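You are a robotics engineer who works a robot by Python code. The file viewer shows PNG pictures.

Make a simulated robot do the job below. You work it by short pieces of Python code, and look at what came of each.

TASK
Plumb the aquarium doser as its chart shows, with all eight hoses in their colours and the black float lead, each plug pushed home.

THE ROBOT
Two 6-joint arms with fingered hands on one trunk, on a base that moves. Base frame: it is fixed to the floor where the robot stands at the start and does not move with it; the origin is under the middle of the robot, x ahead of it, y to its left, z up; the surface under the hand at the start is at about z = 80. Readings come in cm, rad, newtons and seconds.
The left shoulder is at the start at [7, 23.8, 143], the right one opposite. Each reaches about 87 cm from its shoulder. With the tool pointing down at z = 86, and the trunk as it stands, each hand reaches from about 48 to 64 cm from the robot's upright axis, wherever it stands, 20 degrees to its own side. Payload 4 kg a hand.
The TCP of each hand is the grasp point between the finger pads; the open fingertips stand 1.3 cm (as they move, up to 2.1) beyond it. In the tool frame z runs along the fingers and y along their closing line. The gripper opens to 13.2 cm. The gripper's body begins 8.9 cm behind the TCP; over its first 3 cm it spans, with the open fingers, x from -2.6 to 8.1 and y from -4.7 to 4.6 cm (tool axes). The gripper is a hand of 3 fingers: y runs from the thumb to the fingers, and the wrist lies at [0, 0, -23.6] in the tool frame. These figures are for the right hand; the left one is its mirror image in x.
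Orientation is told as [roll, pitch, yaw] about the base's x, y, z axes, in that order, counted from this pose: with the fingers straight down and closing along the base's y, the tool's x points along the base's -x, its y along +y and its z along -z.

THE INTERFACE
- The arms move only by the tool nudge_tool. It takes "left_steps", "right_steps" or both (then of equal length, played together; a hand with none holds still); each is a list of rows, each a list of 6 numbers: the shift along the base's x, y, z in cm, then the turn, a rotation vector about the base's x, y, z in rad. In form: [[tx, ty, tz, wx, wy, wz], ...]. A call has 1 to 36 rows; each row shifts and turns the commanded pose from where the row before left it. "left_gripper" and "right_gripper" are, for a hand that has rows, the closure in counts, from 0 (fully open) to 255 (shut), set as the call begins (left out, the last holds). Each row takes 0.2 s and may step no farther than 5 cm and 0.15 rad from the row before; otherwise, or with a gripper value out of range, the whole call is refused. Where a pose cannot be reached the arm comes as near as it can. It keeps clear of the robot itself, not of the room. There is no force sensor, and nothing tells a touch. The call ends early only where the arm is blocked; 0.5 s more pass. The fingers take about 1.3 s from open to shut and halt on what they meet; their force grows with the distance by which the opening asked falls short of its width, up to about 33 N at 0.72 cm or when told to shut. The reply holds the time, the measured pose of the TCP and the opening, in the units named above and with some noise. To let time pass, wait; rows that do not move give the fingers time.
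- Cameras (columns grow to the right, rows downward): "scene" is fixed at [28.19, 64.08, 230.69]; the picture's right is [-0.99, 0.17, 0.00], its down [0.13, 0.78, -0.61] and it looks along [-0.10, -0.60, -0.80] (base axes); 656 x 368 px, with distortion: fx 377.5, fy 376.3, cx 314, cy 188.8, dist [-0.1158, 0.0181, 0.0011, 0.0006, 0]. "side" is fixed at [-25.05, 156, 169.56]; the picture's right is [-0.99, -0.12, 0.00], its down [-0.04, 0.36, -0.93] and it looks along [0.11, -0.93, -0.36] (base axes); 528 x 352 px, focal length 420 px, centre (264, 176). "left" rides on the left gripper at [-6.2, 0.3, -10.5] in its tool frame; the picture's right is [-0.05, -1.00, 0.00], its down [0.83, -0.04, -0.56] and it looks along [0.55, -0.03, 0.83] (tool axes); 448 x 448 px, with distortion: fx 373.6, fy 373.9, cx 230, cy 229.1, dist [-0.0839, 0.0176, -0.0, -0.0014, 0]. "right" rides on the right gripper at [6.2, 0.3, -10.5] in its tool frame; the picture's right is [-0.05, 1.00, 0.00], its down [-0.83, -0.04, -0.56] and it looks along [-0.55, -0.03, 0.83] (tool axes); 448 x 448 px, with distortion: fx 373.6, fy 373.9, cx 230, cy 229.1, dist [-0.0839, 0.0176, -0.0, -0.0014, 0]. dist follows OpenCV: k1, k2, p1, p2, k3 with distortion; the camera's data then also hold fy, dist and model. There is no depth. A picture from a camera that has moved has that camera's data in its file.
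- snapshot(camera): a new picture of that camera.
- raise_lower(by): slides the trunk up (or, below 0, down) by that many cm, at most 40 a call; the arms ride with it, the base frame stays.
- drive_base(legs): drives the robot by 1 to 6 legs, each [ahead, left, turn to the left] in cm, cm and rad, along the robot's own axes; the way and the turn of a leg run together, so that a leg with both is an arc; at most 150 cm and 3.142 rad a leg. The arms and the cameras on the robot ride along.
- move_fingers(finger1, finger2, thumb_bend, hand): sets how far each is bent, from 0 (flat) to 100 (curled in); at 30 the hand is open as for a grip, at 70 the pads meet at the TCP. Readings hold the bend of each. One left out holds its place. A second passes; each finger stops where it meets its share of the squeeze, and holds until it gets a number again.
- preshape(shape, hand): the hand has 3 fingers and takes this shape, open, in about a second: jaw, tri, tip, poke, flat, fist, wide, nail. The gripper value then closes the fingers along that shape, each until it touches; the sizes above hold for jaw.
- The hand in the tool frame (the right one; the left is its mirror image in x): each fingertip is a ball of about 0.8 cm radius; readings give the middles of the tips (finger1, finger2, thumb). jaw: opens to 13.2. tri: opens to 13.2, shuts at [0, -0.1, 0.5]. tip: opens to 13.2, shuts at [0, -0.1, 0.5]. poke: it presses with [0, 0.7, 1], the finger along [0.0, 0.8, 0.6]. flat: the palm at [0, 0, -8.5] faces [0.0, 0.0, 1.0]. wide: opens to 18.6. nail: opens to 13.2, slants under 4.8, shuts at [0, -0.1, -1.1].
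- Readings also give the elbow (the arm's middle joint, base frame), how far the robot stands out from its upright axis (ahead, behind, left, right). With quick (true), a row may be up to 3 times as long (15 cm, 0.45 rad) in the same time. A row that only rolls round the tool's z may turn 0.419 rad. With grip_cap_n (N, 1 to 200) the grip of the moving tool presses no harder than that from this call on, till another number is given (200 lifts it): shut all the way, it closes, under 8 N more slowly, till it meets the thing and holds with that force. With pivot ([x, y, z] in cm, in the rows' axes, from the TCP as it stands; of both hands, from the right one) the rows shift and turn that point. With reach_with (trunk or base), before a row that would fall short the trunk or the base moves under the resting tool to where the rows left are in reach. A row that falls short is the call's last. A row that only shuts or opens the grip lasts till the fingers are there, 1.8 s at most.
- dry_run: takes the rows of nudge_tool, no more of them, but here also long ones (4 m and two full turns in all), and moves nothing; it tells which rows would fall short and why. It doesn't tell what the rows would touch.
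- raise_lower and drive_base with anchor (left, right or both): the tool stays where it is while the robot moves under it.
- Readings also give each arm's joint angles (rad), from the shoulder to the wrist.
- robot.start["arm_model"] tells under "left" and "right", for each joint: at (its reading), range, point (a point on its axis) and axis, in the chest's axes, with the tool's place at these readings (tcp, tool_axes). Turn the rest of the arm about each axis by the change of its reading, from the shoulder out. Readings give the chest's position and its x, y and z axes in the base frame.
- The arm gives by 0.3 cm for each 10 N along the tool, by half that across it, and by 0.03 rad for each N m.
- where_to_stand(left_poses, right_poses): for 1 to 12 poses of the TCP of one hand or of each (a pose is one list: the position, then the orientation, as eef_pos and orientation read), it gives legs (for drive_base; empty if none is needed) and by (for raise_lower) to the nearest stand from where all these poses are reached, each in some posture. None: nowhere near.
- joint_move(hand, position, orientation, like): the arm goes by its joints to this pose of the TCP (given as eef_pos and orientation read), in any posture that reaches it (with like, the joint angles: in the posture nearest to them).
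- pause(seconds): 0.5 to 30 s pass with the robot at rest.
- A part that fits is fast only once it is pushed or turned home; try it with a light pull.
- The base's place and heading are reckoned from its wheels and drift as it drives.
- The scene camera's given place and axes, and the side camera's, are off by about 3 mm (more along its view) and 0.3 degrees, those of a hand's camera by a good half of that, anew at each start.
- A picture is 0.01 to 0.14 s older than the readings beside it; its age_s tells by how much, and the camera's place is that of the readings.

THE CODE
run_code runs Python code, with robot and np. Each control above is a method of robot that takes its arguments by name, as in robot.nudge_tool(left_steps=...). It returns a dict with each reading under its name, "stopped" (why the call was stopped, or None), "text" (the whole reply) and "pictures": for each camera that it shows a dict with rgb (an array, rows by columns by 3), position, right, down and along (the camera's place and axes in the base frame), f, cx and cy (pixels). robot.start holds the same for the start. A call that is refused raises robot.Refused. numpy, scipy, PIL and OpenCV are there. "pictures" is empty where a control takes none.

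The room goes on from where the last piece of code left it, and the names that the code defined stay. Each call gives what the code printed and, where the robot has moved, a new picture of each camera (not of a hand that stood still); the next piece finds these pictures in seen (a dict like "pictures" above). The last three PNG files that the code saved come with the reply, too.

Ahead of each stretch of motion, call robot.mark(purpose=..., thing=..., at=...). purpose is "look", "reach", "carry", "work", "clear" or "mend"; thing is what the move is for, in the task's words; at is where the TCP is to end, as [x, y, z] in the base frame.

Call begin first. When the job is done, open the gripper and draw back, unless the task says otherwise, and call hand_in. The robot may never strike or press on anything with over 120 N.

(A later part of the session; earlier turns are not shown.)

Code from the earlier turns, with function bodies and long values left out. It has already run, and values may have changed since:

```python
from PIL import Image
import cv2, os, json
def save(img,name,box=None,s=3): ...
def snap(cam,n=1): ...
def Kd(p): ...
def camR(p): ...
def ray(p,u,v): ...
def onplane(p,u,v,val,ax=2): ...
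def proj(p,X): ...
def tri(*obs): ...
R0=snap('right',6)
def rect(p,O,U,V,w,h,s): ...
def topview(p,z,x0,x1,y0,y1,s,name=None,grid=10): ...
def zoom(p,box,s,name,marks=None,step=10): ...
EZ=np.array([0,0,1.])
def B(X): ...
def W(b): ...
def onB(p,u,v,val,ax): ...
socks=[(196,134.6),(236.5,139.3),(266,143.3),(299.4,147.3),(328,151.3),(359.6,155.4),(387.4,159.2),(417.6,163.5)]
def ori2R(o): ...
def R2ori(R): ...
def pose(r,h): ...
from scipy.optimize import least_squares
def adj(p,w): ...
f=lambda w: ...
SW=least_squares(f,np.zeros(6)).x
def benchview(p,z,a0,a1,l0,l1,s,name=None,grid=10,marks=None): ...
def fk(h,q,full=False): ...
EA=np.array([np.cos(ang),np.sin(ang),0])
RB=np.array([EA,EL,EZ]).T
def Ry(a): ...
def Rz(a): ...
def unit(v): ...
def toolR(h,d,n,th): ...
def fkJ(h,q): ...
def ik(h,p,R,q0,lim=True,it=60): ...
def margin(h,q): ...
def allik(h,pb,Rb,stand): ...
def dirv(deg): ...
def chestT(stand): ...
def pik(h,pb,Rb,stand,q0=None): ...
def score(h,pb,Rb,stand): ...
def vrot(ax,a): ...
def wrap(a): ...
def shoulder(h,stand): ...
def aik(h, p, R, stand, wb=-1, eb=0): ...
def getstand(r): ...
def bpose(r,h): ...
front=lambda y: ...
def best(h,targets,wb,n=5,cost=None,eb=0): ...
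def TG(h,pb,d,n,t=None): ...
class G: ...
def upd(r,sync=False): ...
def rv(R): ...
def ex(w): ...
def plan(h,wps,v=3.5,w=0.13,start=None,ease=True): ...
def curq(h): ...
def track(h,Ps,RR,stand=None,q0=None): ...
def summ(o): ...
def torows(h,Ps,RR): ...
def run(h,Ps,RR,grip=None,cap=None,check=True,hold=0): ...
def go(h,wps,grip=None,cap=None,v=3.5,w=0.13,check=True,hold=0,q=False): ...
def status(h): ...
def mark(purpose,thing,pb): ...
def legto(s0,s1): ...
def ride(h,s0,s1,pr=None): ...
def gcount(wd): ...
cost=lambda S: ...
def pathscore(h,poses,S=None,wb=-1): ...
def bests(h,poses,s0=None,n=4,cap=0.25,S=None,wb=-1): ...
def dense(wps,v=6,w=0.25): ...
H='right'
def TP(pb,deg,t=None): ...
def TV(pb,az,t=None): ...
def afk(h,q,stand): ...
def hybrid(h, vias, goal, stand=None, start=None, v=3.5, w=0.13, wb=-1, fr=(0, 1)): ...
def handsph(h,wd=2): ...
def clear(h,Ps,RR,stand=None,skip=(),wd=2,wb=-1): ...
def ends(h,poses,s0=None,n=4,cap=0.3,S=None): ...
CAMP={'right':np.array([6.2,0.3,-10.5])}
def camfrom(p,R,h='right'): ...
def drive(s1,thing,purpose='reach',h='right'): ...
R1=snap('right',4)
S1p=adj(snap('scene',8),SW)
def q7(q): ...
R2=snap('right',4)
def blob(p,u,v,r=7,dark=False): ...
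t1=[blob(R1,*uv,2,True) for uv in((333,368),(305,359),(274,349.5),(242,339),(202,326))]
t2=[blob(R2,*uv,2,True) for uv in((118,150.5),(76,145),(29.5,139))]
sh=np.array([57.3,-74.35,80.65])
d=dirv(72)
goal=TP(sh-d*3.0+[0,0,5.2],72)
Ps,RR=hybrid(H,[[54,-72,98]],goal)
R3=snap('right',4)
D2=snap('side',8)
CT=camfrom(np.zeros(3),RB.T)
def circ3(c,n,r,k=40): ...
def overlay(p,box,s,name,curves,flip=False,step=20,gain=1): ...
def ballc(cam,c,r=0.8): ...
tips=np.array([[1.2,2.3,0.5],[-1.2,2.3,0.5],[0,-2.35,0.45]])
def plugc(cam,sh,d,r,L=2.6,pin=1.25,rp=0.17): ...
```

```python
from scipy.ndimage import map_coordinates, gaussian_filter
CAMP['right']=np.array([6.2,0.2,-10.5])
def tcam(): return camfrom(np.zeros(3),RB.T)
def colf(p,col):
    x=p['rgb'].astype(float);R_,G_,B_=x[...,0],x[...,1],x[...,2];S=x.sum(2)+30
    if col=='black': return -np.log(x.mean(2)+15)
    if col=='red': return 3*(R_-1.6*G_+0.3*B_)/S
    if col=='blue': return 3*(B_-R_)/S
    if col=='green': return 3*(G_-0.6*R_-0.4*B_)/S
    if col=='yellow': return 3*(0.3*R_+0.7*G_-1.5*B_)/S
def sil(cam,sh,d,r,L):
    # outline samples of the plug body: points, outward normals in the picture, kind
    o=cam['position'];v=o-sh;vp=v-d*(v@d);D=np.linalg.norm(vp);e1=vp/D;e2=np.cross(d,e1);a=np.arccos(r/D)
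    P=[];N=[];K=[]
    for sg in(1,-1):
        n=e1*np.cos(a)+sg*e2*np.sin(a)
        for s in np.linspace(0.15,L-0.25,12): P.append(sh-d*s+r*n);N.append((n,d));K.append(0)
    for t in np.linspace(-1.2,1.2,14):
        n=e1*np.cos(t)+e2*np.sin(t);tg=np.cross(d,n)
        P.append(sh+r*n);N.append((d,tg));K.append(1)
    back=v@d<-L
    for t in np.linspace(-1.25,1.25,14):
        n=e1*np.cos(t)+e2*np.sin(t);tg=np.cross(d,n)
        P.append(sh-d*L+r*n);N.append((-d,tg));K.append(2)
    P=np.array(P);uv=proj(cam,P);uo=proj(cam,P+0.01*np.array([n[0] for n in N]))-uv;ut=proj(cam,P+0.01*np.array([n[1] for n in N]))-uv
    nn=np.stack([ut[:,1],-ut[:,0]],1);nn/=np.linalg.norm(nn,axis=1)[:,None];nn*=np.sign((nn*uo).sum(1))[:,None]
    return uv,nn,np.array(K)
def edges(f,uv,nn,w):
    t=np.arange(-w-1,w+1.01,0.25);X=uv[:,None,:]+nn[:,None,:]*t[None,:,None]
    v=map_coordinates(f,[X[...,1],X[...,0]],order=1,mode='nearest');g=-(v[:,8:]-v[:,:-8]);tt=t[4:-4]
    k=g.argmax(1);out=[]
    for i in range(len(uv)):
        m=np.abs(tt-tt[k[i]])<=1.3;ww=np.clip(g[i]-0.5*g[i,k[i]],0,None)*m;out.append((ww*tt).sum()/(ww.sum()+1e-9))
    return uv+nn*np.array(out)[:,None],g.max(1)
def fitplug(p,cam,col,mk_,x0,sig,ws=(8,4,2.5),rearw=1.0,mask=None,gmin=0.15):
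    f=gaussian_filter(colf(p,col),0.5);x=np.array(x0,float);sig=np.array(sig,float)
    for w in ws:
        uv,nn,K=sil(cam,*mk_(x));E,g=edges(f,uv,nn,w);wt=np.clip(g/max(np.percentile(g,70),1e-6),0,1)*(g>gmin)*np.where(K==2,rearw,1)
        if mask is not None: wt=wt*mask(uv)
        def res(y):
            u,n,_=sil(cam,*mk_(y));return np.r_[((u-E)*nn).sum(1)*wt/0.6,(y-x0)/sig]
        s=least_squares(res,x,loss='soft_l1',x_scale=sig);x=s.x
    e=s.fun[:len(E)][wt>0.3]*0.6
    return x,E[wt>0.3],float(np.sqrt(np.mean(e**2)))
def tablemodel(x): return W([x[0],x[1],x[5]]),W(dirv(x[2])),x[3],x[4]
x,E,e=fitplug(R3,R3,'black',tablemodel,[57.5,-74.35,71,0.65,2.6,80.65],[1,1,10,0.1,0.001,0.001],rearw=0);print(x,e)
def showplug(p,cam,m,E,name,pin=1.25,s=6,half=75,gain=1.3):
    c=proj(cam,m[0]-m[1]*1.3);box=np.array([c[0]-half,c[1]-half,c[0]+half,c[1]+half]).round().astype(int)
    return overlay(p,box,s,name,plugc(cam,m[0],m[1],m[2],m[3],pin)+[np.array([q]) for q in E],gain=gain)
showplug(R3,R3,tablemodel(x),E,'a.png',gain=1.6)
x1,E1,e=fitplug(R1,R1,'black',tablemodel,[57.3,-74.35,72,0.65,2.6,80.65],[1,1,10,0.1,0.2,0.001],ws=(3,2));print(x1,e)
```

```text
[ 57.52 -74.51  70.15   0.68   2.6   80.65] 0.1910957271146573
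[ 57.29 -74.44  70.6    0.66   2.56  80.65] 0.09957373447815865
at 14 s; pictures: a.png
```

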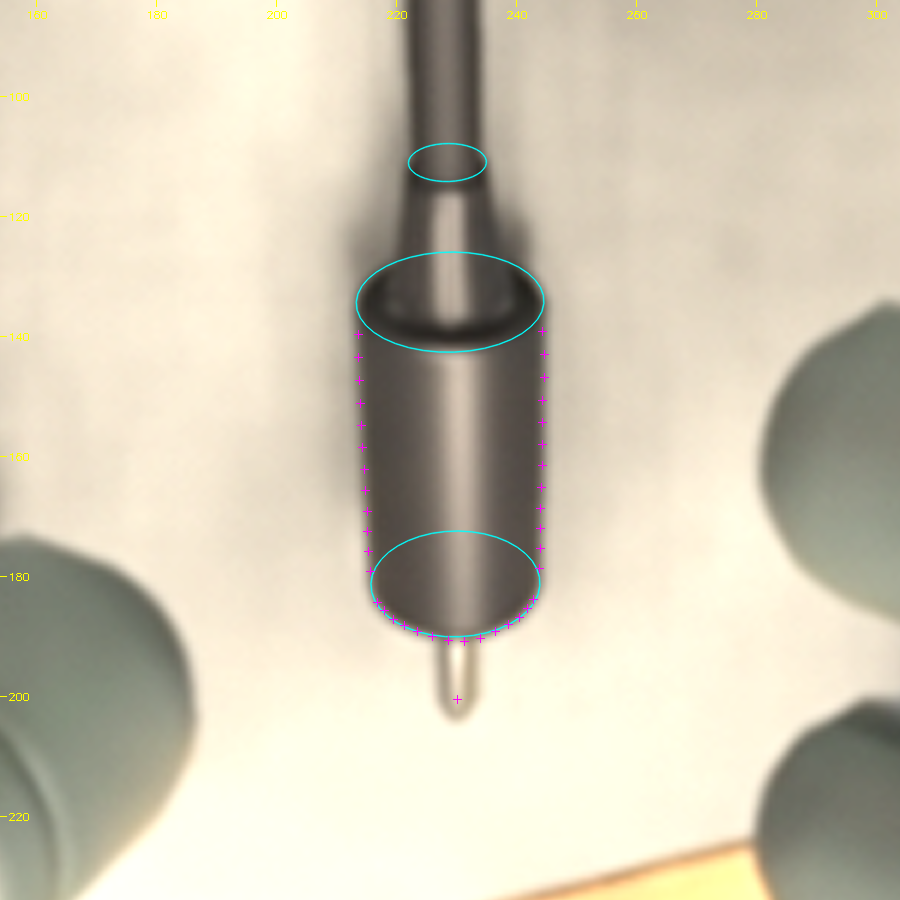

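```python
G.off=np.array([0.03,-0.11,0.08])
def camnow(p=None):
    c=camfrom(G.cmd[H][0]+G.off,G.cmd[H][1])
    if p is not None: c['rgb']=p['rgb']
    return c
def look_(n=3): return camnow(snap('right',n))
ZT=80.0
def grasppose(sh,deg,tilt=12,psi=7,sf=0.92,dz=0.0):
    d=dirv(deg);R=toolR(H,dirv(deg+psi),EZ,np.radians(tilt));lat=np.cross(EZ,d)
    f=R@[-1.2,1.35,0.5];m=R@[0,0.08,0.5];rear=R@[1.2,1.3,0.5]
    p=np.array(sh,float)-d*(sf+f@d)-lat*(m@lat);p[2]=ZT+0.8-rear[2]+dz
    return p-G.off,R
C3=camnow(R3)
x,E,e=fitplug(C3,C3,'black',tablemodel,[57.5,-74.5,70,0.675,2.6,80.675],[1,1,10,0.1,0.001,0.001],rearw=0);print(x,e)
gp=grasppose([x[0],x[1],x[5]],x[2]);print(gp[0])
go(H,[(gp[0]+[0,0,1.3],gp[1]),gp],v=1.6)
C4=look_()
x4,E,e=fitplug(C4,C4,'black',tablemodel,x,[1,1,10,0.1,0.001,0.001],rearw=0);print(x4,e)
showplug(C4,C4,tablemodel(x4),E,'a.png',pin=1.4,half=100,s=5,gain=1.6)
```

```text
[ 57.57 -74.5   70.     0.68   2.6   80.68] 0.1919485024377526
[ 56.93 -76.32  81.46]
t=15.0 right [ 56.96 -76.31  81.69] err [0.03 0.01 0.23] [0.001, 0.009, 0.002] w 3.07 q [ 0.14  0.63  1.    0.87 -1.18 -2.83] tips [[1.2, 2.3, 0.36], [-1.19, 2.33, 0.48], [-0.09, -2.39, 0.42]]
[ 57.61 -74.64  70.03   0.68   2.6   80.67] 0.15892407173918463
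at 15 s; pictures: scene, right, side, a.png
```

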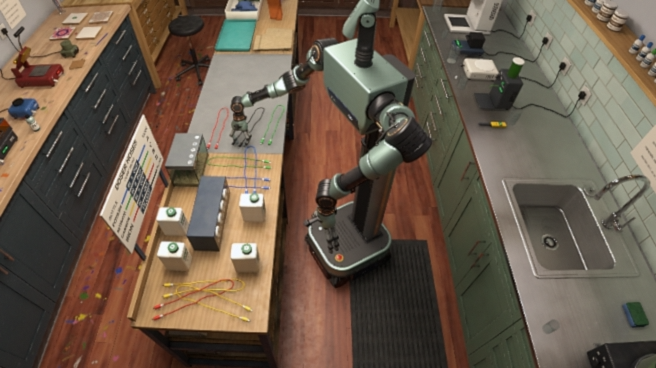

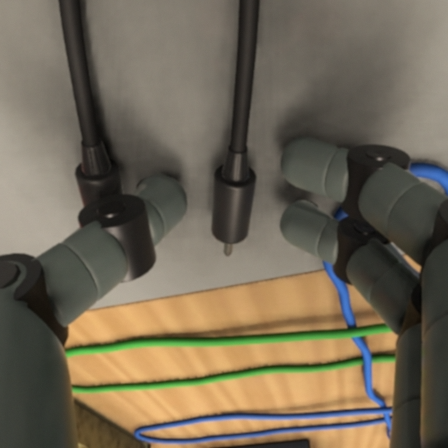

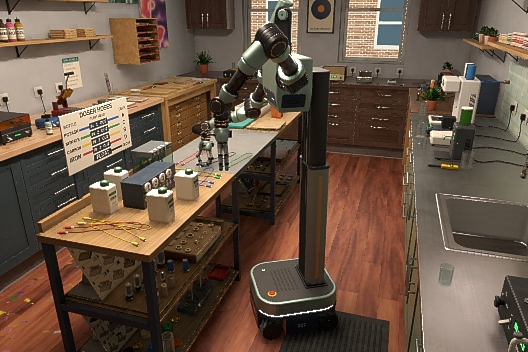

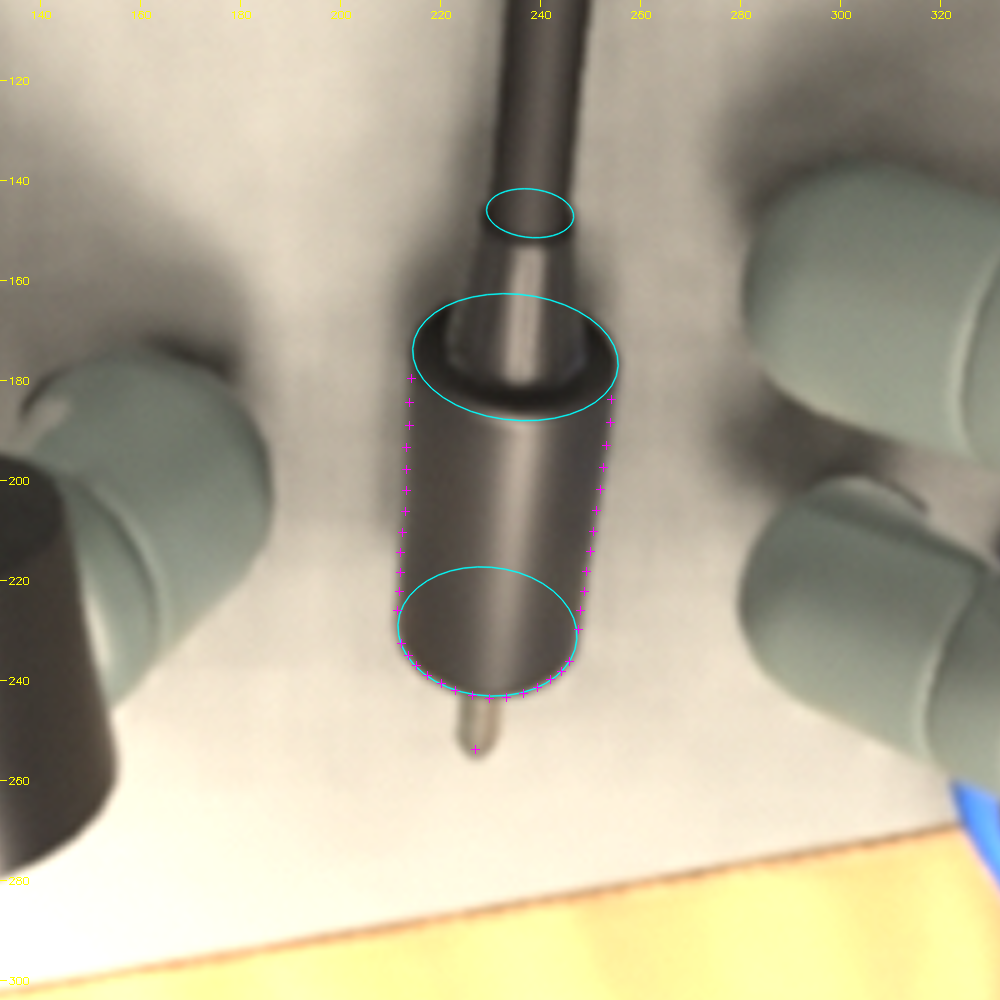

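```python
def grip(g,cap=None,n=1):
    kw=dict(right_steps=[[0.]*6]*n,right_gripper=int(g))
    if cap is not None: kw['grip_cap_n']=cap
    r=robot.nudge_tool(**kw);upd(r);status(H);return r
r=grip(255,20);print(r['text'])
C5=look_()
mark('carry','black float lead plug to doser FLOAT',[56,-40,85])
p,R=G.cmd[H];go(H,[(p+[0,0,0.8],R),(p+[0,0,3.5],R)],v=1.4)
C6=look_()
Image.fromarray(np.hstack([zoom(c['rgb'],(150,110,330,280),4,None,step=20) for c in(C5,C6)])).save('a.png')
```

```text
t=16.7 right [ 57.   -76.35  81.67] err [ 0.07 -0.03  0.21] [0.001, 0.009, 0.002] w 0.91 q [ 0.14  0.63  1.    0.87 -1.18 -2.83] tips [[1.21, 1.69, 0.45], [-1.19, 1.18, 0.61], [-0.02, -0.98, 0.42]]
t: 16.7
left_eef_pos: [12.97, -3.76, 112.53]
left_orientation: [0.003, -0.021, 0.312]
left_gripper_width: 13.2
left_shape: jaw
left_bend: [30.0, 30.0, 30.0]
left_fingertips: [[-1.22, 7.41, 0.44], [1.13, 7.43, 0.42], [0.01, -7.46, 0.45]]
left_joint angles: [-0.586, 2.361, 0.0, 2.122, -1.246, 0.646, -0.925]
left_elbow: [-9.65, 0.12, 159.86]
right_eef_pos: [42.58, -85.24, 81.67]
right_orientation: [0.009, -0.208, 1.166]
right_gripper_width: 0.91
right_shape: jaw
right_bend: [65.0, 67.0, 69.0]
right_fingertips: [[1.21, 1.69, 0.45], [-1.19, 1.18, 0.61], [-0.02, -0.98, 0.42]]
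right_joint angles: [0.143, 0.628, 0.0, 1.0, 0.866, -1.178, -2.834]
right_elbow: [10.6, -87.06, 117.57]
right joints allow a turn about the tool's z of: [5.76, 0.0]
trunk travel left (down, up): [-87.5, 6.5]
robot x, y, heading: [-15.5, -50.66, 0.32]
stands out: [50.6, 26.0, 53.0, 60.2]
chest position: [-14.3, -51.2, 142.91]
chest axes: [[0.9494, 0.3141, -0.0094], [-0.314, 0.9494, 0.007], [0.0111, -0.0037, 0.9999]]
t=18.6 right [ 57.02 -76.24  85.  ] err [0.09 0.08 0.04] [0.001, 0.006, 0.0] w 0.85 q [ 0.08  0.69  1.16  0.91 -1.24 -2.73] tips [[1.21, 1.69, 0.45], [-1.23, 1.2, 0.47], [-0.02, -0.98, 0.42]]
at 19 s; pictures: scene, right, side, a.png
```

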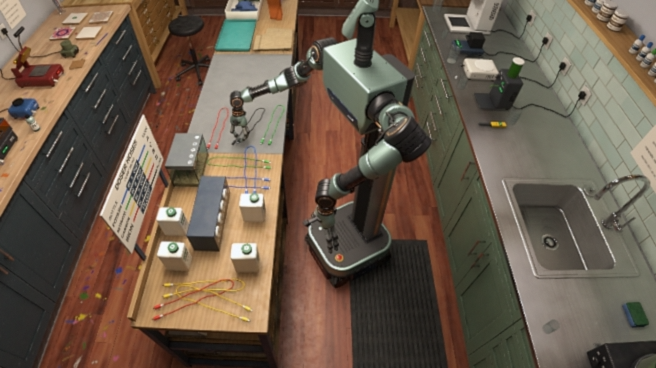

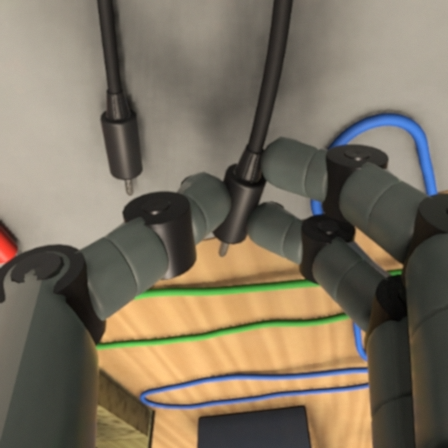

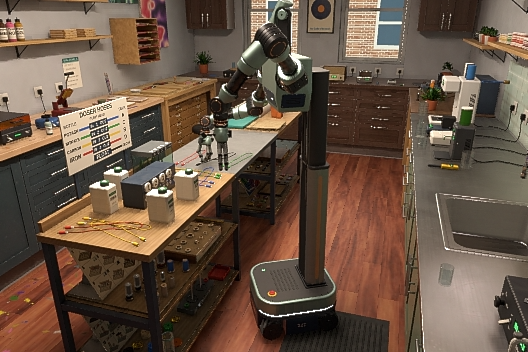

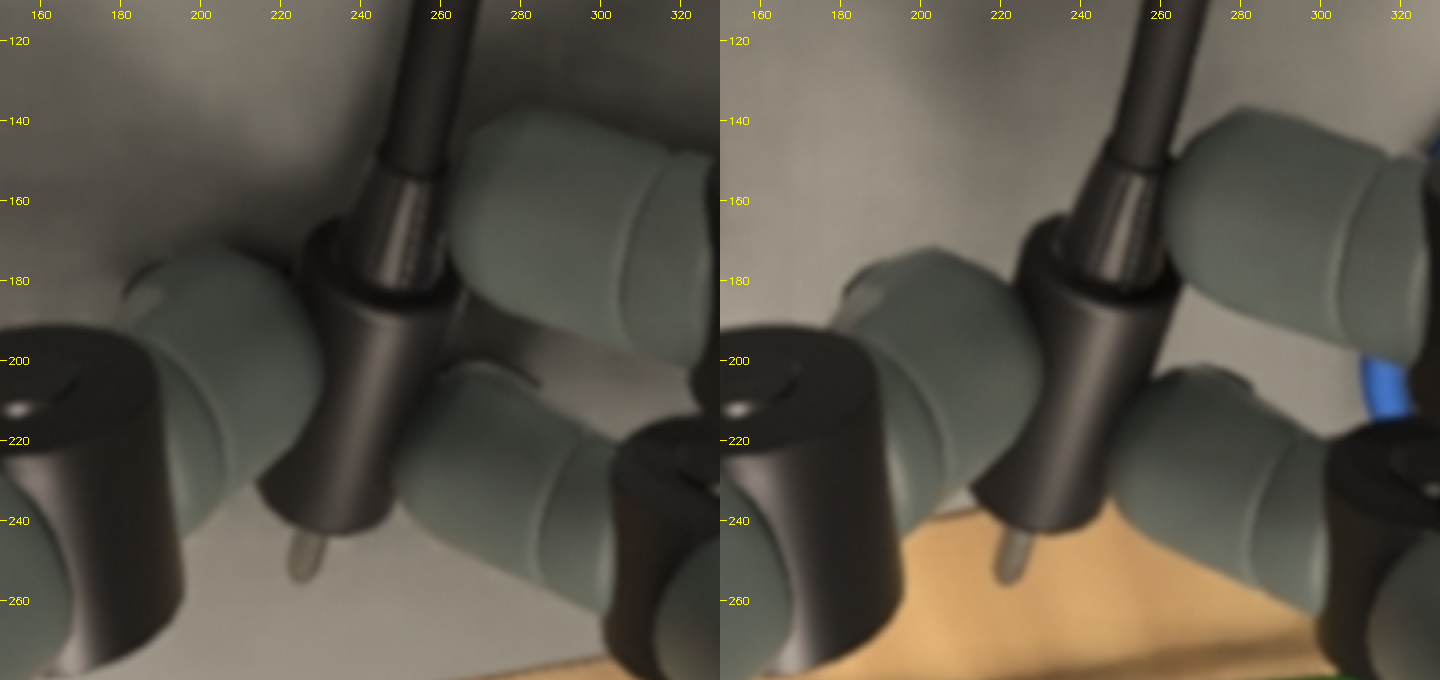

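```python
def fingermask(cam,tips):
    def m(uv):
        ok=np.ones(len(uv))
        for t,dy in zip(tips,(1,1,-0.55)):
            for s in np.linspace(0,1.6,5):
                c=np.array(t)+s*unit([0,dy,-1]);u=proj(cam,c);rad=373.6*0.8/((c-cam['position'])@cam['along'])
                ok[np.linalg.norm(uv-u,axis=1)<rad+1.0]=0
        return ok
    return m
def holdfit(img,col,r,n_t,hgt,sh0,d0,L=2.58,sig=(0.5,0.5,0.04,10,1.5),rearw=0,ws=(10,5,3,2),pin=1.0):
    # plug pose in the tool frame; n_t: bench normal at the pick, hgt: axis height along it
    cam=tcam();cam['rgb']=img['rgb'];e1=unit(d0-n_t*(d0@n_t));e2=np.cross(n_t,e1);o=sh0+n_t*(hgt-sh0@n_t)
    def mk_(x):
        a,b=np.radians(x[3:5]);d=(e1*np.cos(a)+e2*np.sin(a))*np.cos(b)+n_t*np.sin(b)
        return o+e1*x[0]+e2*x[1]+n_t*(x[2]+1.5*np.sin(b)),d,r,L
    x,E,e=fitplug(cam,cam,col,mk_,np.zeros(5),sig,ws=ws,rearw=rearw,mask=fingermask(cam,G.r['right_fingertips']),gmin=0.1)
    m=mk_(x);print('hold',x,'rms %.2f n %d'%(e,len(E)),'sh',m[0],'d',np.round(m[1],3))
    return m,showplug(cam,cam,m,E,None,pin=pin,half=80,s=5,gain=1.5)
Rp=gp[1];pz=np.array([56.99,-76.3,81.68]);n_t=Rp.T@EZ;hgt=80.675-pz[2]
cam=tcam()
def onpl(cam,u,v,n,h): o,w=ray(cam,u,v);return o+w*(h-o@n)/(w@n)
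tipp=onpl(cam,222.3,252.0,n_t,hgt);jn=onpl(cam,254.5,149,n_t,hgt);d0=unit(tipp-jn);print(tipp,jn,np.linalg.norm(tipp-jn),d0)
m,im=holdfit(C6,'black',0.675,n_t,hgt,tipp-d0*1.33,d0,sig=(0.2,0.1,0.04,2,1.5),ws=(3,2),pin=1.35);Image.fromarray(im).save('a.png')
print('pin tip',m[0]+1.35*m[1],'tips s',[(m[0]-np.array(t))@m[1] for t in G.r['right_fingertips']])
for c,nm in((R2,'R2'),):
    for uv in((377.5,7),(395.3,19.3),(414.3,31.5),(429.5,41.5)): print([onB(c,*uv,a,0) for a in(57.9,58.3,58.7)])
print(onB(R2,273.5-100+22,43,93,2),[onB(R2,448-1-u/2.5,448-1-v/2.5,93,2) for u,v in((437,1010),(630,856),(140,735))])
```

```text
[-3.04 -0.6   1.67] [1.74 0.74 0.66] 5.0674647966691655 [-0.94 -0.26  0.2 ]
hold [ 0.03 -0.    0.    0.03 -0.35] rms 0.21 n 20 sh [-1.81 -0.26  1.42] d [-0.94 -0.26  0.21]
pin tip [-3.08 -0.61  1.7 ] tips s [np.float64(3.558957443049517), np.float64(1.126257798254455), np.float64(1.7059183352836005)]
[array([ 57.9 , -29.59,  84.79]), array([ 58.3 , -28.91,  84.25]), array([ 58.7 , -28.24,  83.71])]
[array([ 57.9 , -26.64,  84.93]), array([ 58.3 , -25.9 ,  84.39]), array([ 58.7 , -25.16,  83.86])]
[array([ 57.9 , -23.1 ,  84.95]), array([ 58.3 , -22.28,  84.42]), array([ 58.7 , -21.47,  83.88])]
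[array([ 57.9 , -19.97,  84.99]), array([ 58.3 , -19.08,  84.45]), array([ 58.7 , -18.19,  83.92])]
[ 61.15 -47.75  93.  ] [array([ 58.39, -43.01,  93.  ]), array([ 69.95, -43.01,  93.  ]), array([ 69.91, -10.47,  93.  ])]
at 19 s; pictures: a.png
```

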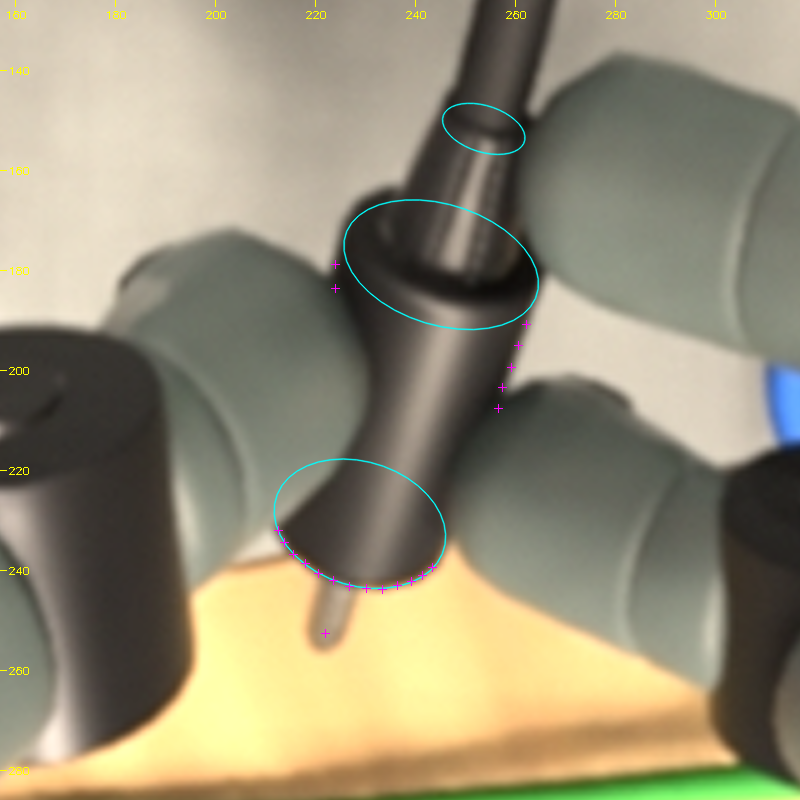

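```python
def handsph(h,wd=1.0):
    L=[];yf=wd/2+0.8
    F=[(yf,0.5,0.8),(yf+0.9,-0.3,0.8),(yf+1.8,-1.1,1.0),(yf+2.2,-2.6,0.9),(4.1+wd*0.27,-4.2,1.15),(3.6+wd*.15,-6.4,1.0),(3.0,-8.6,1.1)]
    T=[(yf,0.5,0.8),(yf+0.5,-0.5,0.8),(yf+1.05,-1.5,1.0),(yf+2.0,-2.9,0.9),(4.3+wd*0.25,-4.3,1.15),(4.0+wd*.12,-6.4,1.0),(3.4,-8.6,1.1)]
    for y,z,r in F: L+=[(1.2,y,z,r),(-1.2,y,z,r)]
    for y,z,r in T: L+=[(0,-y,z,r)]
    for z in(-11,-12.5):
        for y in(-2.0,0,2.0):L.append((0,y,z,2.7))
    L+=[(7.0,0.3,-11.5,1.7),(0,0,-16,3.8),(0,0,-19.5,4.2),(0,0,-23.6,5.3),(-4,0,-13.5,1.5)]
    return np.array(L)
G.hold=dict(sh=m[0],d=m[1],n=unit(n_t-m[1]*(n_t@m[1])),r=0.675,pin=1.38,col='black',L=2.65)
def plugpose(shw,d,n,hold=None):
    # tool pose that puts the held plug's shoulder at shw, pointing d, hand on side n
    hd=hold or G.hold;d=unit(d);n=unit(np.array(n,float)-d*(np.array(n,float)@d))
    R=np.array([d,n,np.cross(d,n)]).T@np.array([hd['d'],hd['n'],np.cross(hd['d'],hd['n'])])
    return np.array(shw,float)-R@hd['sh']-G.off,R
def rolln(deg): return np.array([0,np.sin(np.radians(deg)),np.cos(np.radians(deg))])
G.off=np.array([0.05,-0.03,0.08])
AX=np.array([1.,0,0]);sock=np.array([58.35,-40.3,84.25])
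fin=plugpose(sock,AX,EZ);print(fin[0],aik(H,*fin,getstand(G.r))[:2],clear(H,[fin[0]],[fin[1]],wd=1))
pre=plugpose(sock-AX*(1.38+2.0),AX,EZ)
Ps,RR=hybrid(H,[[54.5,-68,88],[51.5,-50,86.5]],pre,v=3,fr=(0,0.85));print(summ(track(H,Ps,RR)),clear(H,Ps,RR,wd=1))
```

```text
[ 56.23 -40.56  85.17] (array([ 0.42, -0.11,  1.06, -0.17, -1.26, -1.27]), array(0.29)) {'doser': (0.4, 0, 1), 'heads': (0.5, 0, 5), 'table': (3.6, 0, 0), 'FR': (3.9, 0, 8)}
rows 15 minmargin 0.24@14 maxstep 0.16 endq [ 0.31 -0.16  1.21 -0.22 -1.3  -1.27] elbowz 111 {'FR': (2.4, 14, 8), 'heads': (3.5, 14, 5), 'table': (3.6, 14, 0), 'doser': (3.8, 14, 1)}
at 19 s; pictures: none, as the robot has not moved
```

```python
run(H,Ps,RR);status(H)
C7=look_()
def heldc(hd=None):
    hd=hd or G.hold;return plugc(tcam(),hd['sh'],hd['d'],hd['r'],hd['L'],hd['pin'])
overlay(C7,(130,110,380,360),4.5,'a.png',heldc()+[proj(C7,circ3(W(sock),EA,1.0)),proj(C7,W(sock))],gain=1.5)
```

```text
t=22.1 right [ 52.9  -40.46  85.09] err [ 0.05  0.1  -0.08] [0.002, 0.002, 0.0] w 0.0 q [ 0.36 -0.17  1.13 -0.23 -1.28 -1.25] tips [[1.19, 0.43, 0.25], [-1.2, 0.29, 0.52], [-0.02, -0.15, 0.22]]
at 22 s; pictures: scene, right, side, a.png
```

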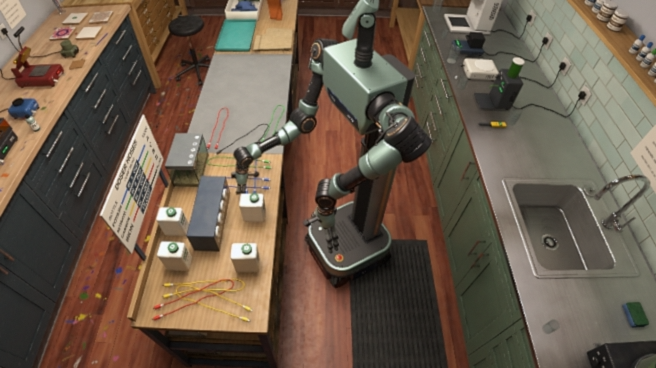

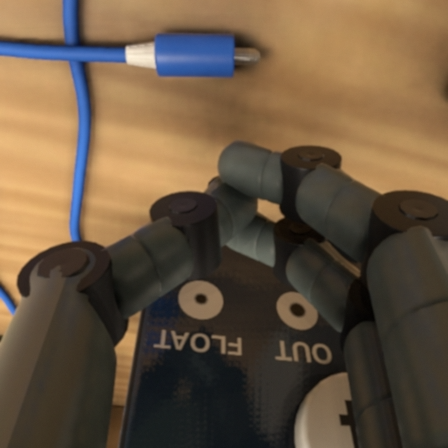

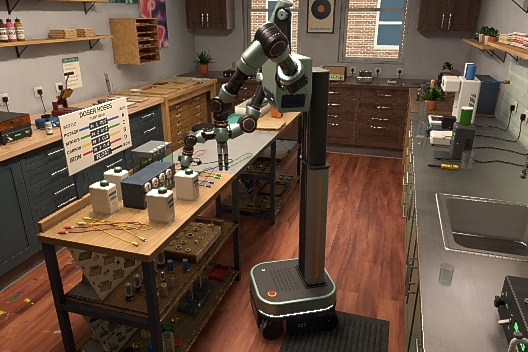

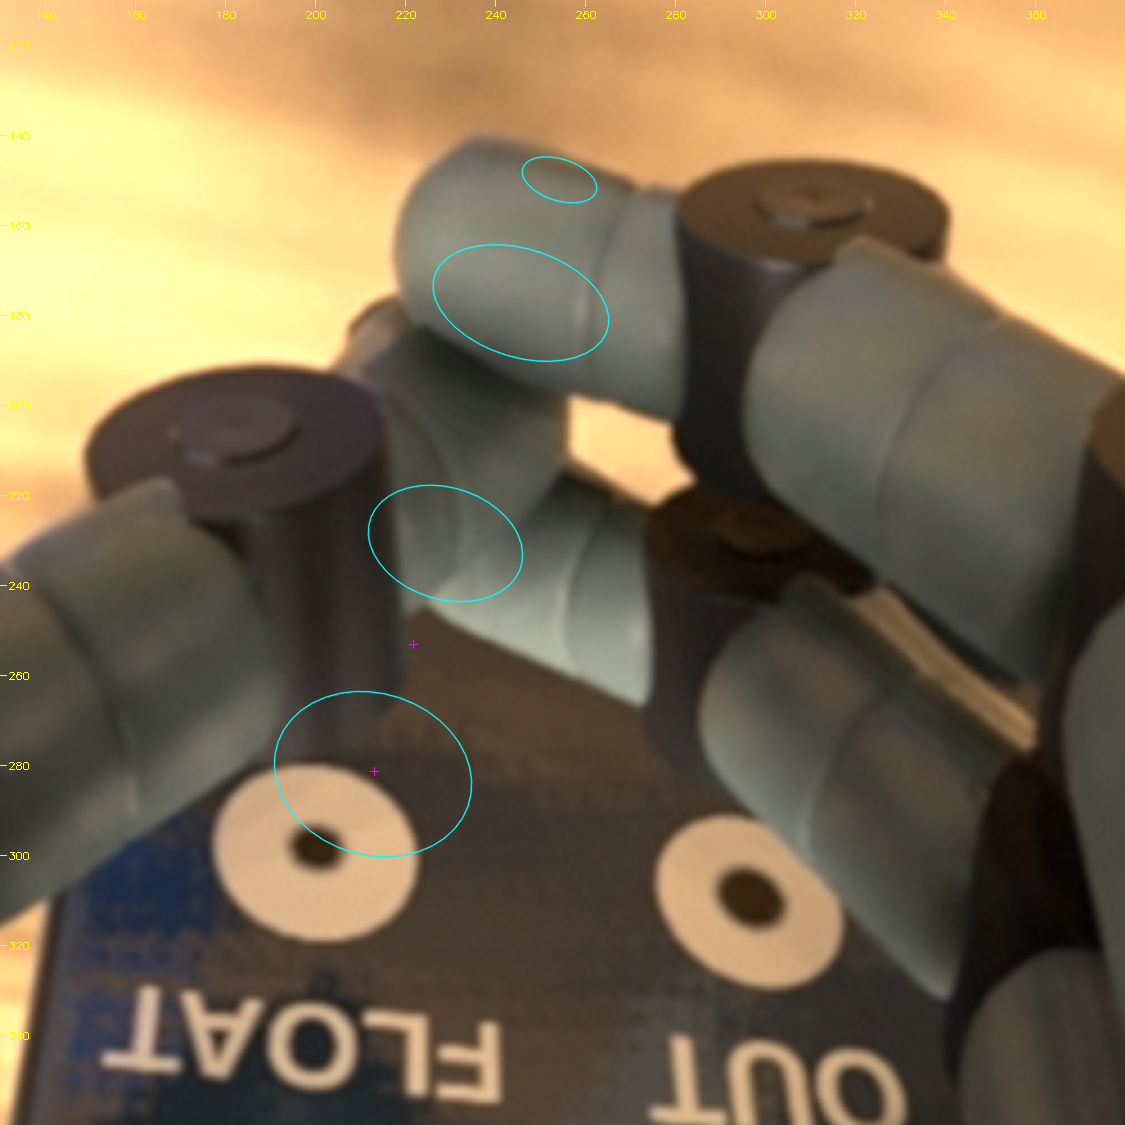

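```python
S2=adj(snap('scene',8),SW);D3=snap('side',8)
a=benchview(S2,80.5,30,85,-115,-35,14);b=benchview(S1p,80.5,30,85,-115,-35,14)
Image.fromarray(np.vstack([a,b])).save('a.png')
zoom(D3,(160,130,260,200),10,'b.png')
print(G.r['text'])
```

```text
t: 22.1
left_eef_pos: [13.2, -3.6, 112.51]
left_orientation: [0.005, -0.021, 0.312]
left_gripper_width: 13.2
left_shape: jaw
left_bend: [30.0, 30.0, 30.0]
left_fingertips: [[-1.22, 7.41, 0.44], [1.13, 7.43, 0.42], [0.01, -7.46, 0.45]]
left_joint angles: [-0.583, 2.363, 0.0, 2.128, -1.25, 0.646, -0.918]
left_elbow: [-9.25, 0.06, 159.99]
right_eef_pos: [44.9, -49.19, 85.09]
right_orientation: [0.001, -0.214, 0.087]
right_gripper_width: 0.0
right_shape: jaw
right_bend: [72.0, 72.0, 70.0]
right_fingertips: [[1.19, 0.43, 0.25], [-1.2, 0.29, 0.52], [-0.02, -0.15, 0.22]]
right_joint angles: [0.36, -0.168, 0.0, 1.126, -0.23, -1.276, -1.253]
right_elbow: [9.79, -61.77, 114.42]
right joints allow a turn about the tool's z of: [4.189, -1.745]
trunk travel left (down, up): [-87.5, 6.5]
robot x, y, heading: [-15.5, -50.66, 0.32]
stands out: [60.6, 26.0, 53.0, 31.1]
chest position: [-14.05, -51.2, 142.87]
chest axes: [[0.9494, 0.314, -0.0107], [-0.314, 0.9494, 0.0066], [0.0122, -0.003, 0.9999]]
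at 25 s; pictures: a.png, b.png
```

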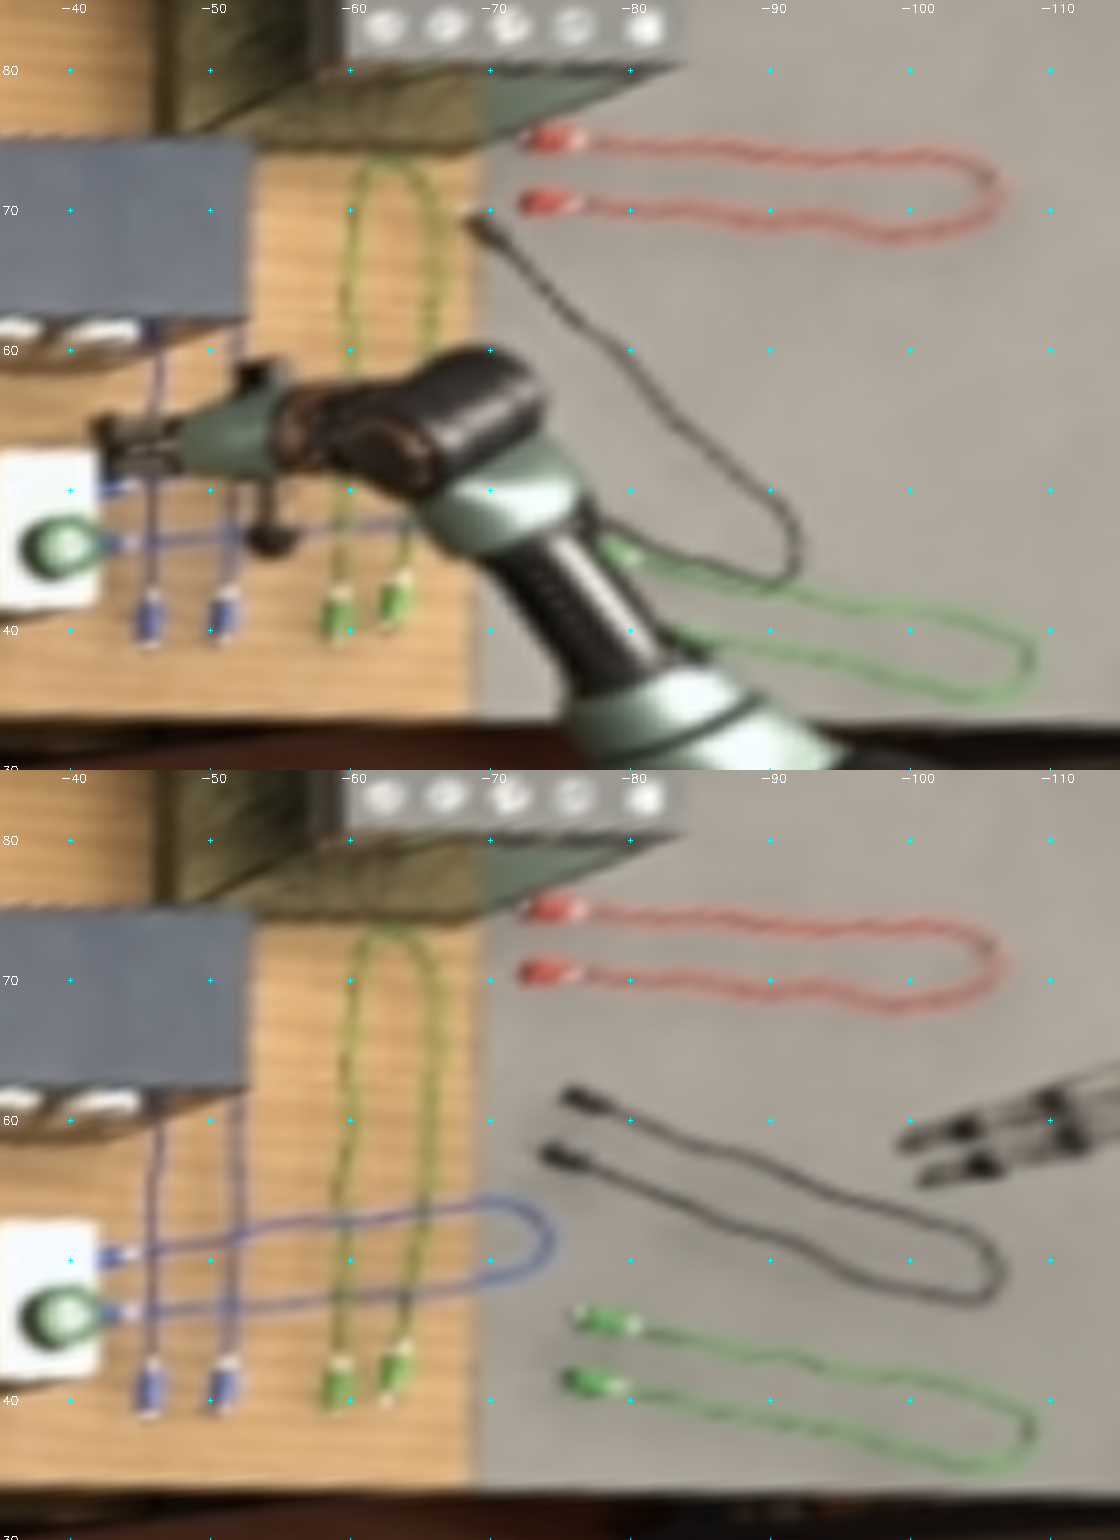

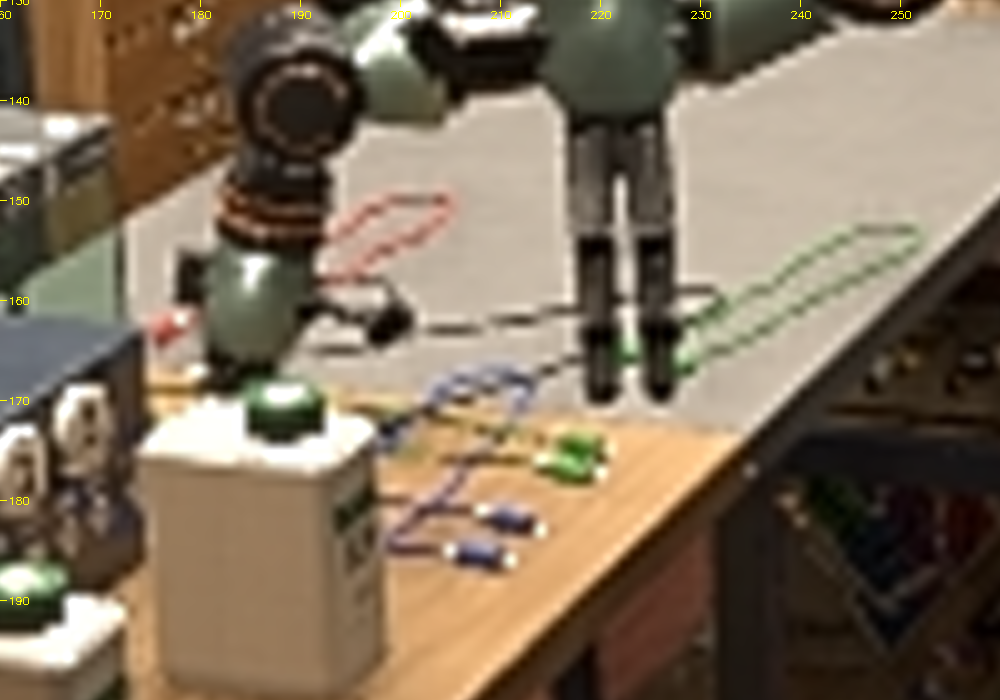

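```python
for uv in((218,165.8),(212,167.5),(205,170.5),(200,172.5),(197.5,173)): print(onB(D3,*uv,80.9,2))
zoom(D3,(185,158,225,185),28,'a.png',step=5)
zoom(S2,(205,115,275,190),14,'b.png',step=5)
def ringfit(p,c0,n,r0=1.0,ws=(6,3,2),occl=None,sig=(1,1,1,0.001),hole=False):
    # fit a port's white ring (centre, radius) to its outer edge
    g=gaussian_filter(np.log(p['rgb'].astype(float)[...,2]+p['rgb'][...,0]+20),0.6);x0=np.r_[c0,r0];x=x0.copy();sig=np.array(sig,float)
    def cur(x): return proj(p,circ3(W(x[:3]),W(n),x[3],49))[:-1]
    for w in ws:
        uv=cur(x);t=np.roll(uv,-1,0)-np.roll(uv,1,0);nn=np.stack([t[:,1],-t[:,0]],1);nn/=np.linalg.norm(nn,axis=1)[:,None];nn*=np.sign(((uv-uv.mean(0))*nn).sum(1))[:,None]
        E,gr=edges(-g if hole else g,uv,nn,w);wt=np.clip(gr/np.percentile(gr,70),0,1)**2
        if occl is not None: wt*=occl(uv)
        s=least_squares(lambda y:np.r_[((cur(y)-E)*nn).sum(1)*wt/0.4,(y-x0)/sig],x,loss='cauchy',x_scale=sig);x=s.x
    return x,E[wt>0.3],float(np.median(np.abs(s.fun[:48][wt>0.3]))*0.4)
for uv in((201,298),(297,310)):
    c0=onB(C7,*uv,58.35,0);x,E,e=ringfit(C7,c0,AX,1.0,sig=(0.001,1,1,0.2));print(c0,x,e)
    x,E,e=ringfit(C7,c0,AX,0.3,sig=(0.001,1,1,0.2),hole=True,ws=(2,1.5));print('  hole',x,e)
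print([onB(C7,*uv,80,2) for uv in((160,34),(160,75),(234,35),(234,76),(260,56),(127,55))])
print([onB(C7,*uv,80.83,2) for uv in((160,34),(160,75),(234,35),(234,76),(260,56),(127,55))])
print(onB(C7,143,308,58.35,0),onB(C7,123,440,58.35,0))
```

```text
[ 48.17 -78.03  80.9 ]
[ 50.49 -74.06  80.9 ]
[ 52.38 -67.92  80.9 ]
[ 53.79 -63.89  80.9 ]
[ 54.85 -62.68  80.9 ]
[ 58.35 -40.8   85.21] [ 58.35 -40.83  85.25   0.99] 0.04458849361732749
  hole [ 58.35 -40.83  85.23   0.22] 0.05720498051634886
[ 58.35 -36.45  85.27] [ 58.35 -36.46  85.26   0.99] 0.042652677619731266
  hole [ 58.35 -36.45  85.25   0.32] 0.09028909633320309
[array([ 49.83, -43.93,  80.  ]), array([ 51.37, -43.79,  80.  ]), array([ 49.32, -41.31,  80.  ]), array([ 50.82, -40.98,  80.  ]), array([ 49.85, -40.2 ,  80.  ]), array([ 50.83, -45.07,  80.  ])]
[array([ 49.54, -43.85,  80.83]), array([ 50.98, -43.72,  80.83]), array([ 49.05, -41.39,  80.83]), array([ 50.47, -41.07,  80.83]), array([ 49.55, -40.33,  80.83]), array([ 50.48, -44.93,  80.83])]
[ 58.35 -43.15  86.02] [ 58.35 -43.09  90.97]
at 25 s; pictures: a.png, b.png
```

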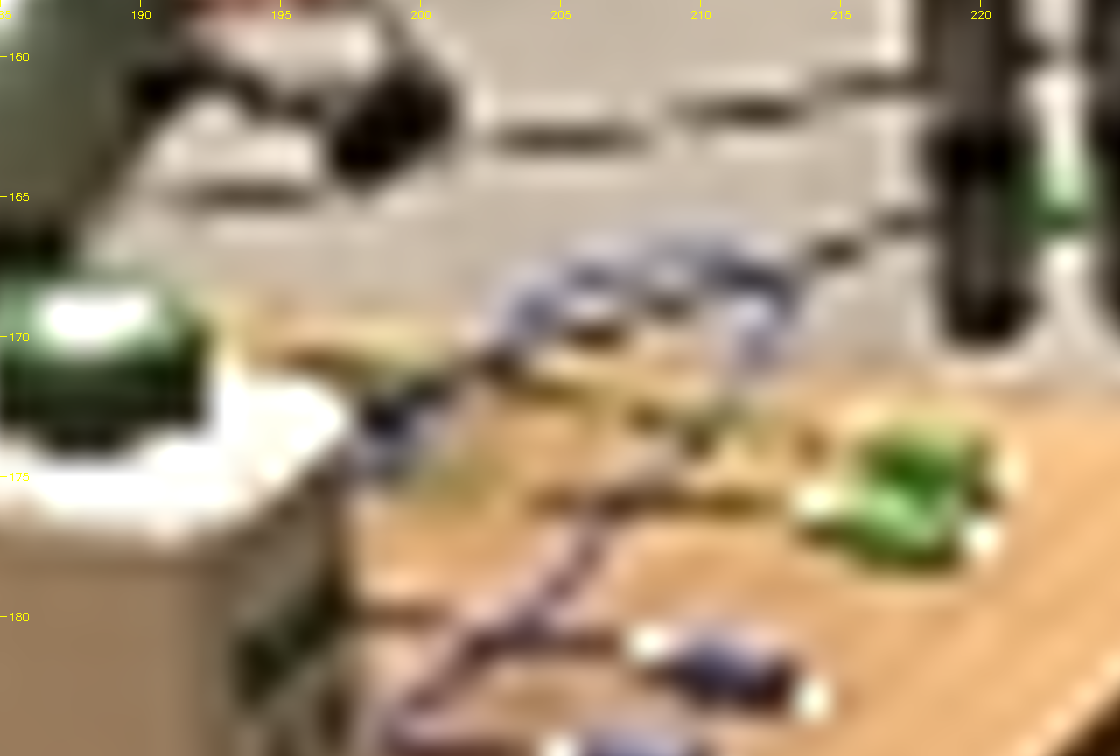

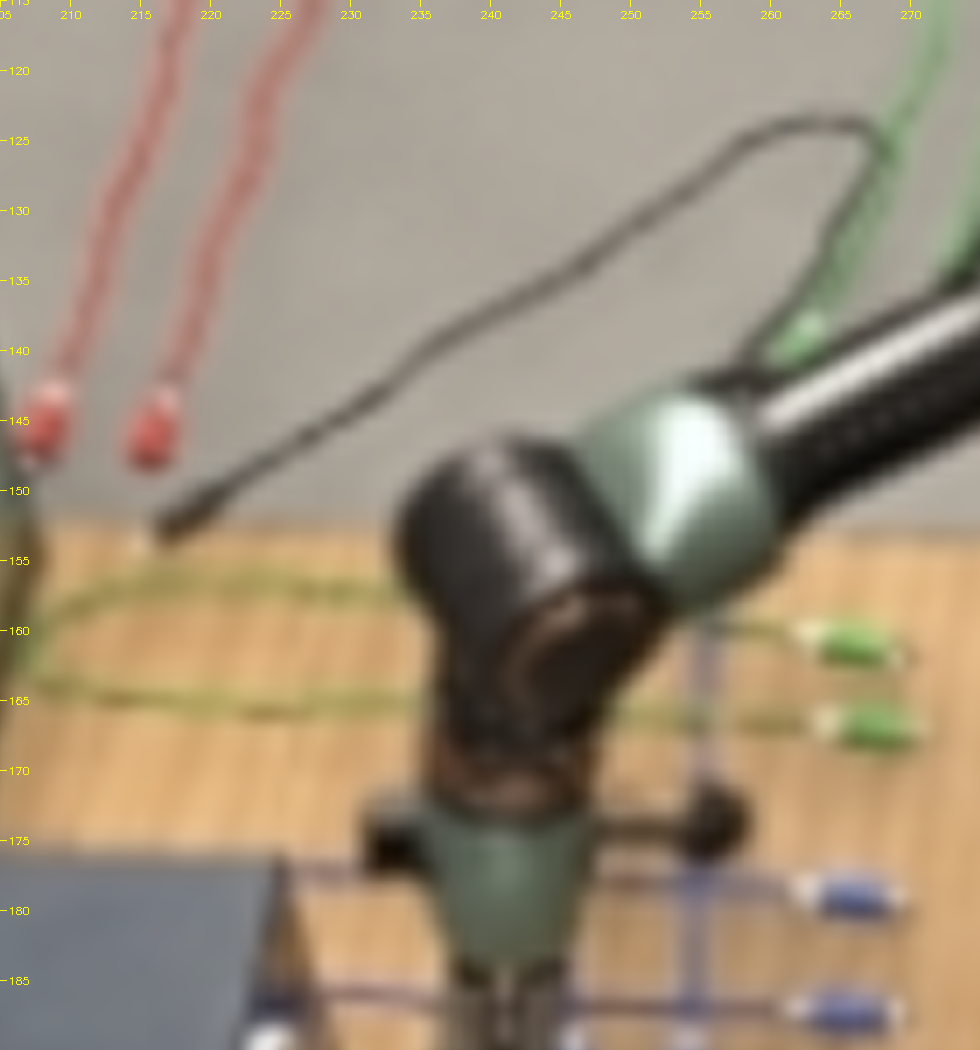

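```python
print(os.cpu_count())
for uv in((377.5,7),(395.3,19.3),(414.3,31.5),(429.5,41.5)):
    c0=onB(R2,*uv,58.35,0);print(ringfit(R2,c0,AX,1.0,sig=(0.001,1,1,0.2),ws=(2,1.5))[0])
for s in socks[:7]:
    c0=onB(R0,*s,58.35,0);print('R0',ringfit(R0,c0,AX,1.0,sig=(0.001,1,1,0.2),ws=(2,1.5))[0],onB(R0,*s,85.25,2))
print(B(tri((R0,196,134.6),(C7,200.3,298.6))[0]),tri((R0,196,134.6),(C7,200.3,298.6))[1])
print(onB(R0,180.5,119,80,2),onB(R0,430,152.6,80,2),onB(R0,162,168,93,2),onB(R0,188.5,43,80.7,2))
zoom(R2,(180,0,448,160),4.5,'a.png')
```

```text
2
[ 58.35 -29.03  84.24   1.03]
[ 58.35 -25.78  84.3    1.  ]
[ 58.35 -22.18  84.35   1.  ]
[ 58.35 -18.97  84.37   0.99]
R0 [ 58.35 -40.22  83.89   1.03] [ 57.84 -40.15  85.25]
R0 [ 58.35 -35.76  83.84   1.03] [ 57.81 -35.85  85.25]
R0 [ 58.35 -32.43  83.78   1.  ] [ 57.85 -32.67  85.25]
R0 [ 58.35 -28.7   83.85   1.01] [ 57.81 -29.03  85.25]
R0 [ 58.35 -25.33  83.76   1.  ] [ 57.84 -25.84  85.25]
R0 [ 58.35 -21.63  83.83   1.03] [ 57.82 -22.25  85.25]
R0 [ 58.35 -18.26  83.75   1.  ] [ 57.81 -19.01  85.25]
[ 57.86 -40.51  85.47] [0.38, 0.38]
[ 58.14 -42.39  80.  ] [ 58.15 -11.23  80.  ] [ 58.34 -42.48  93.  ] [ 49.66 -41.95  80.7 ]
at 25 s; pictures: a.png
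```

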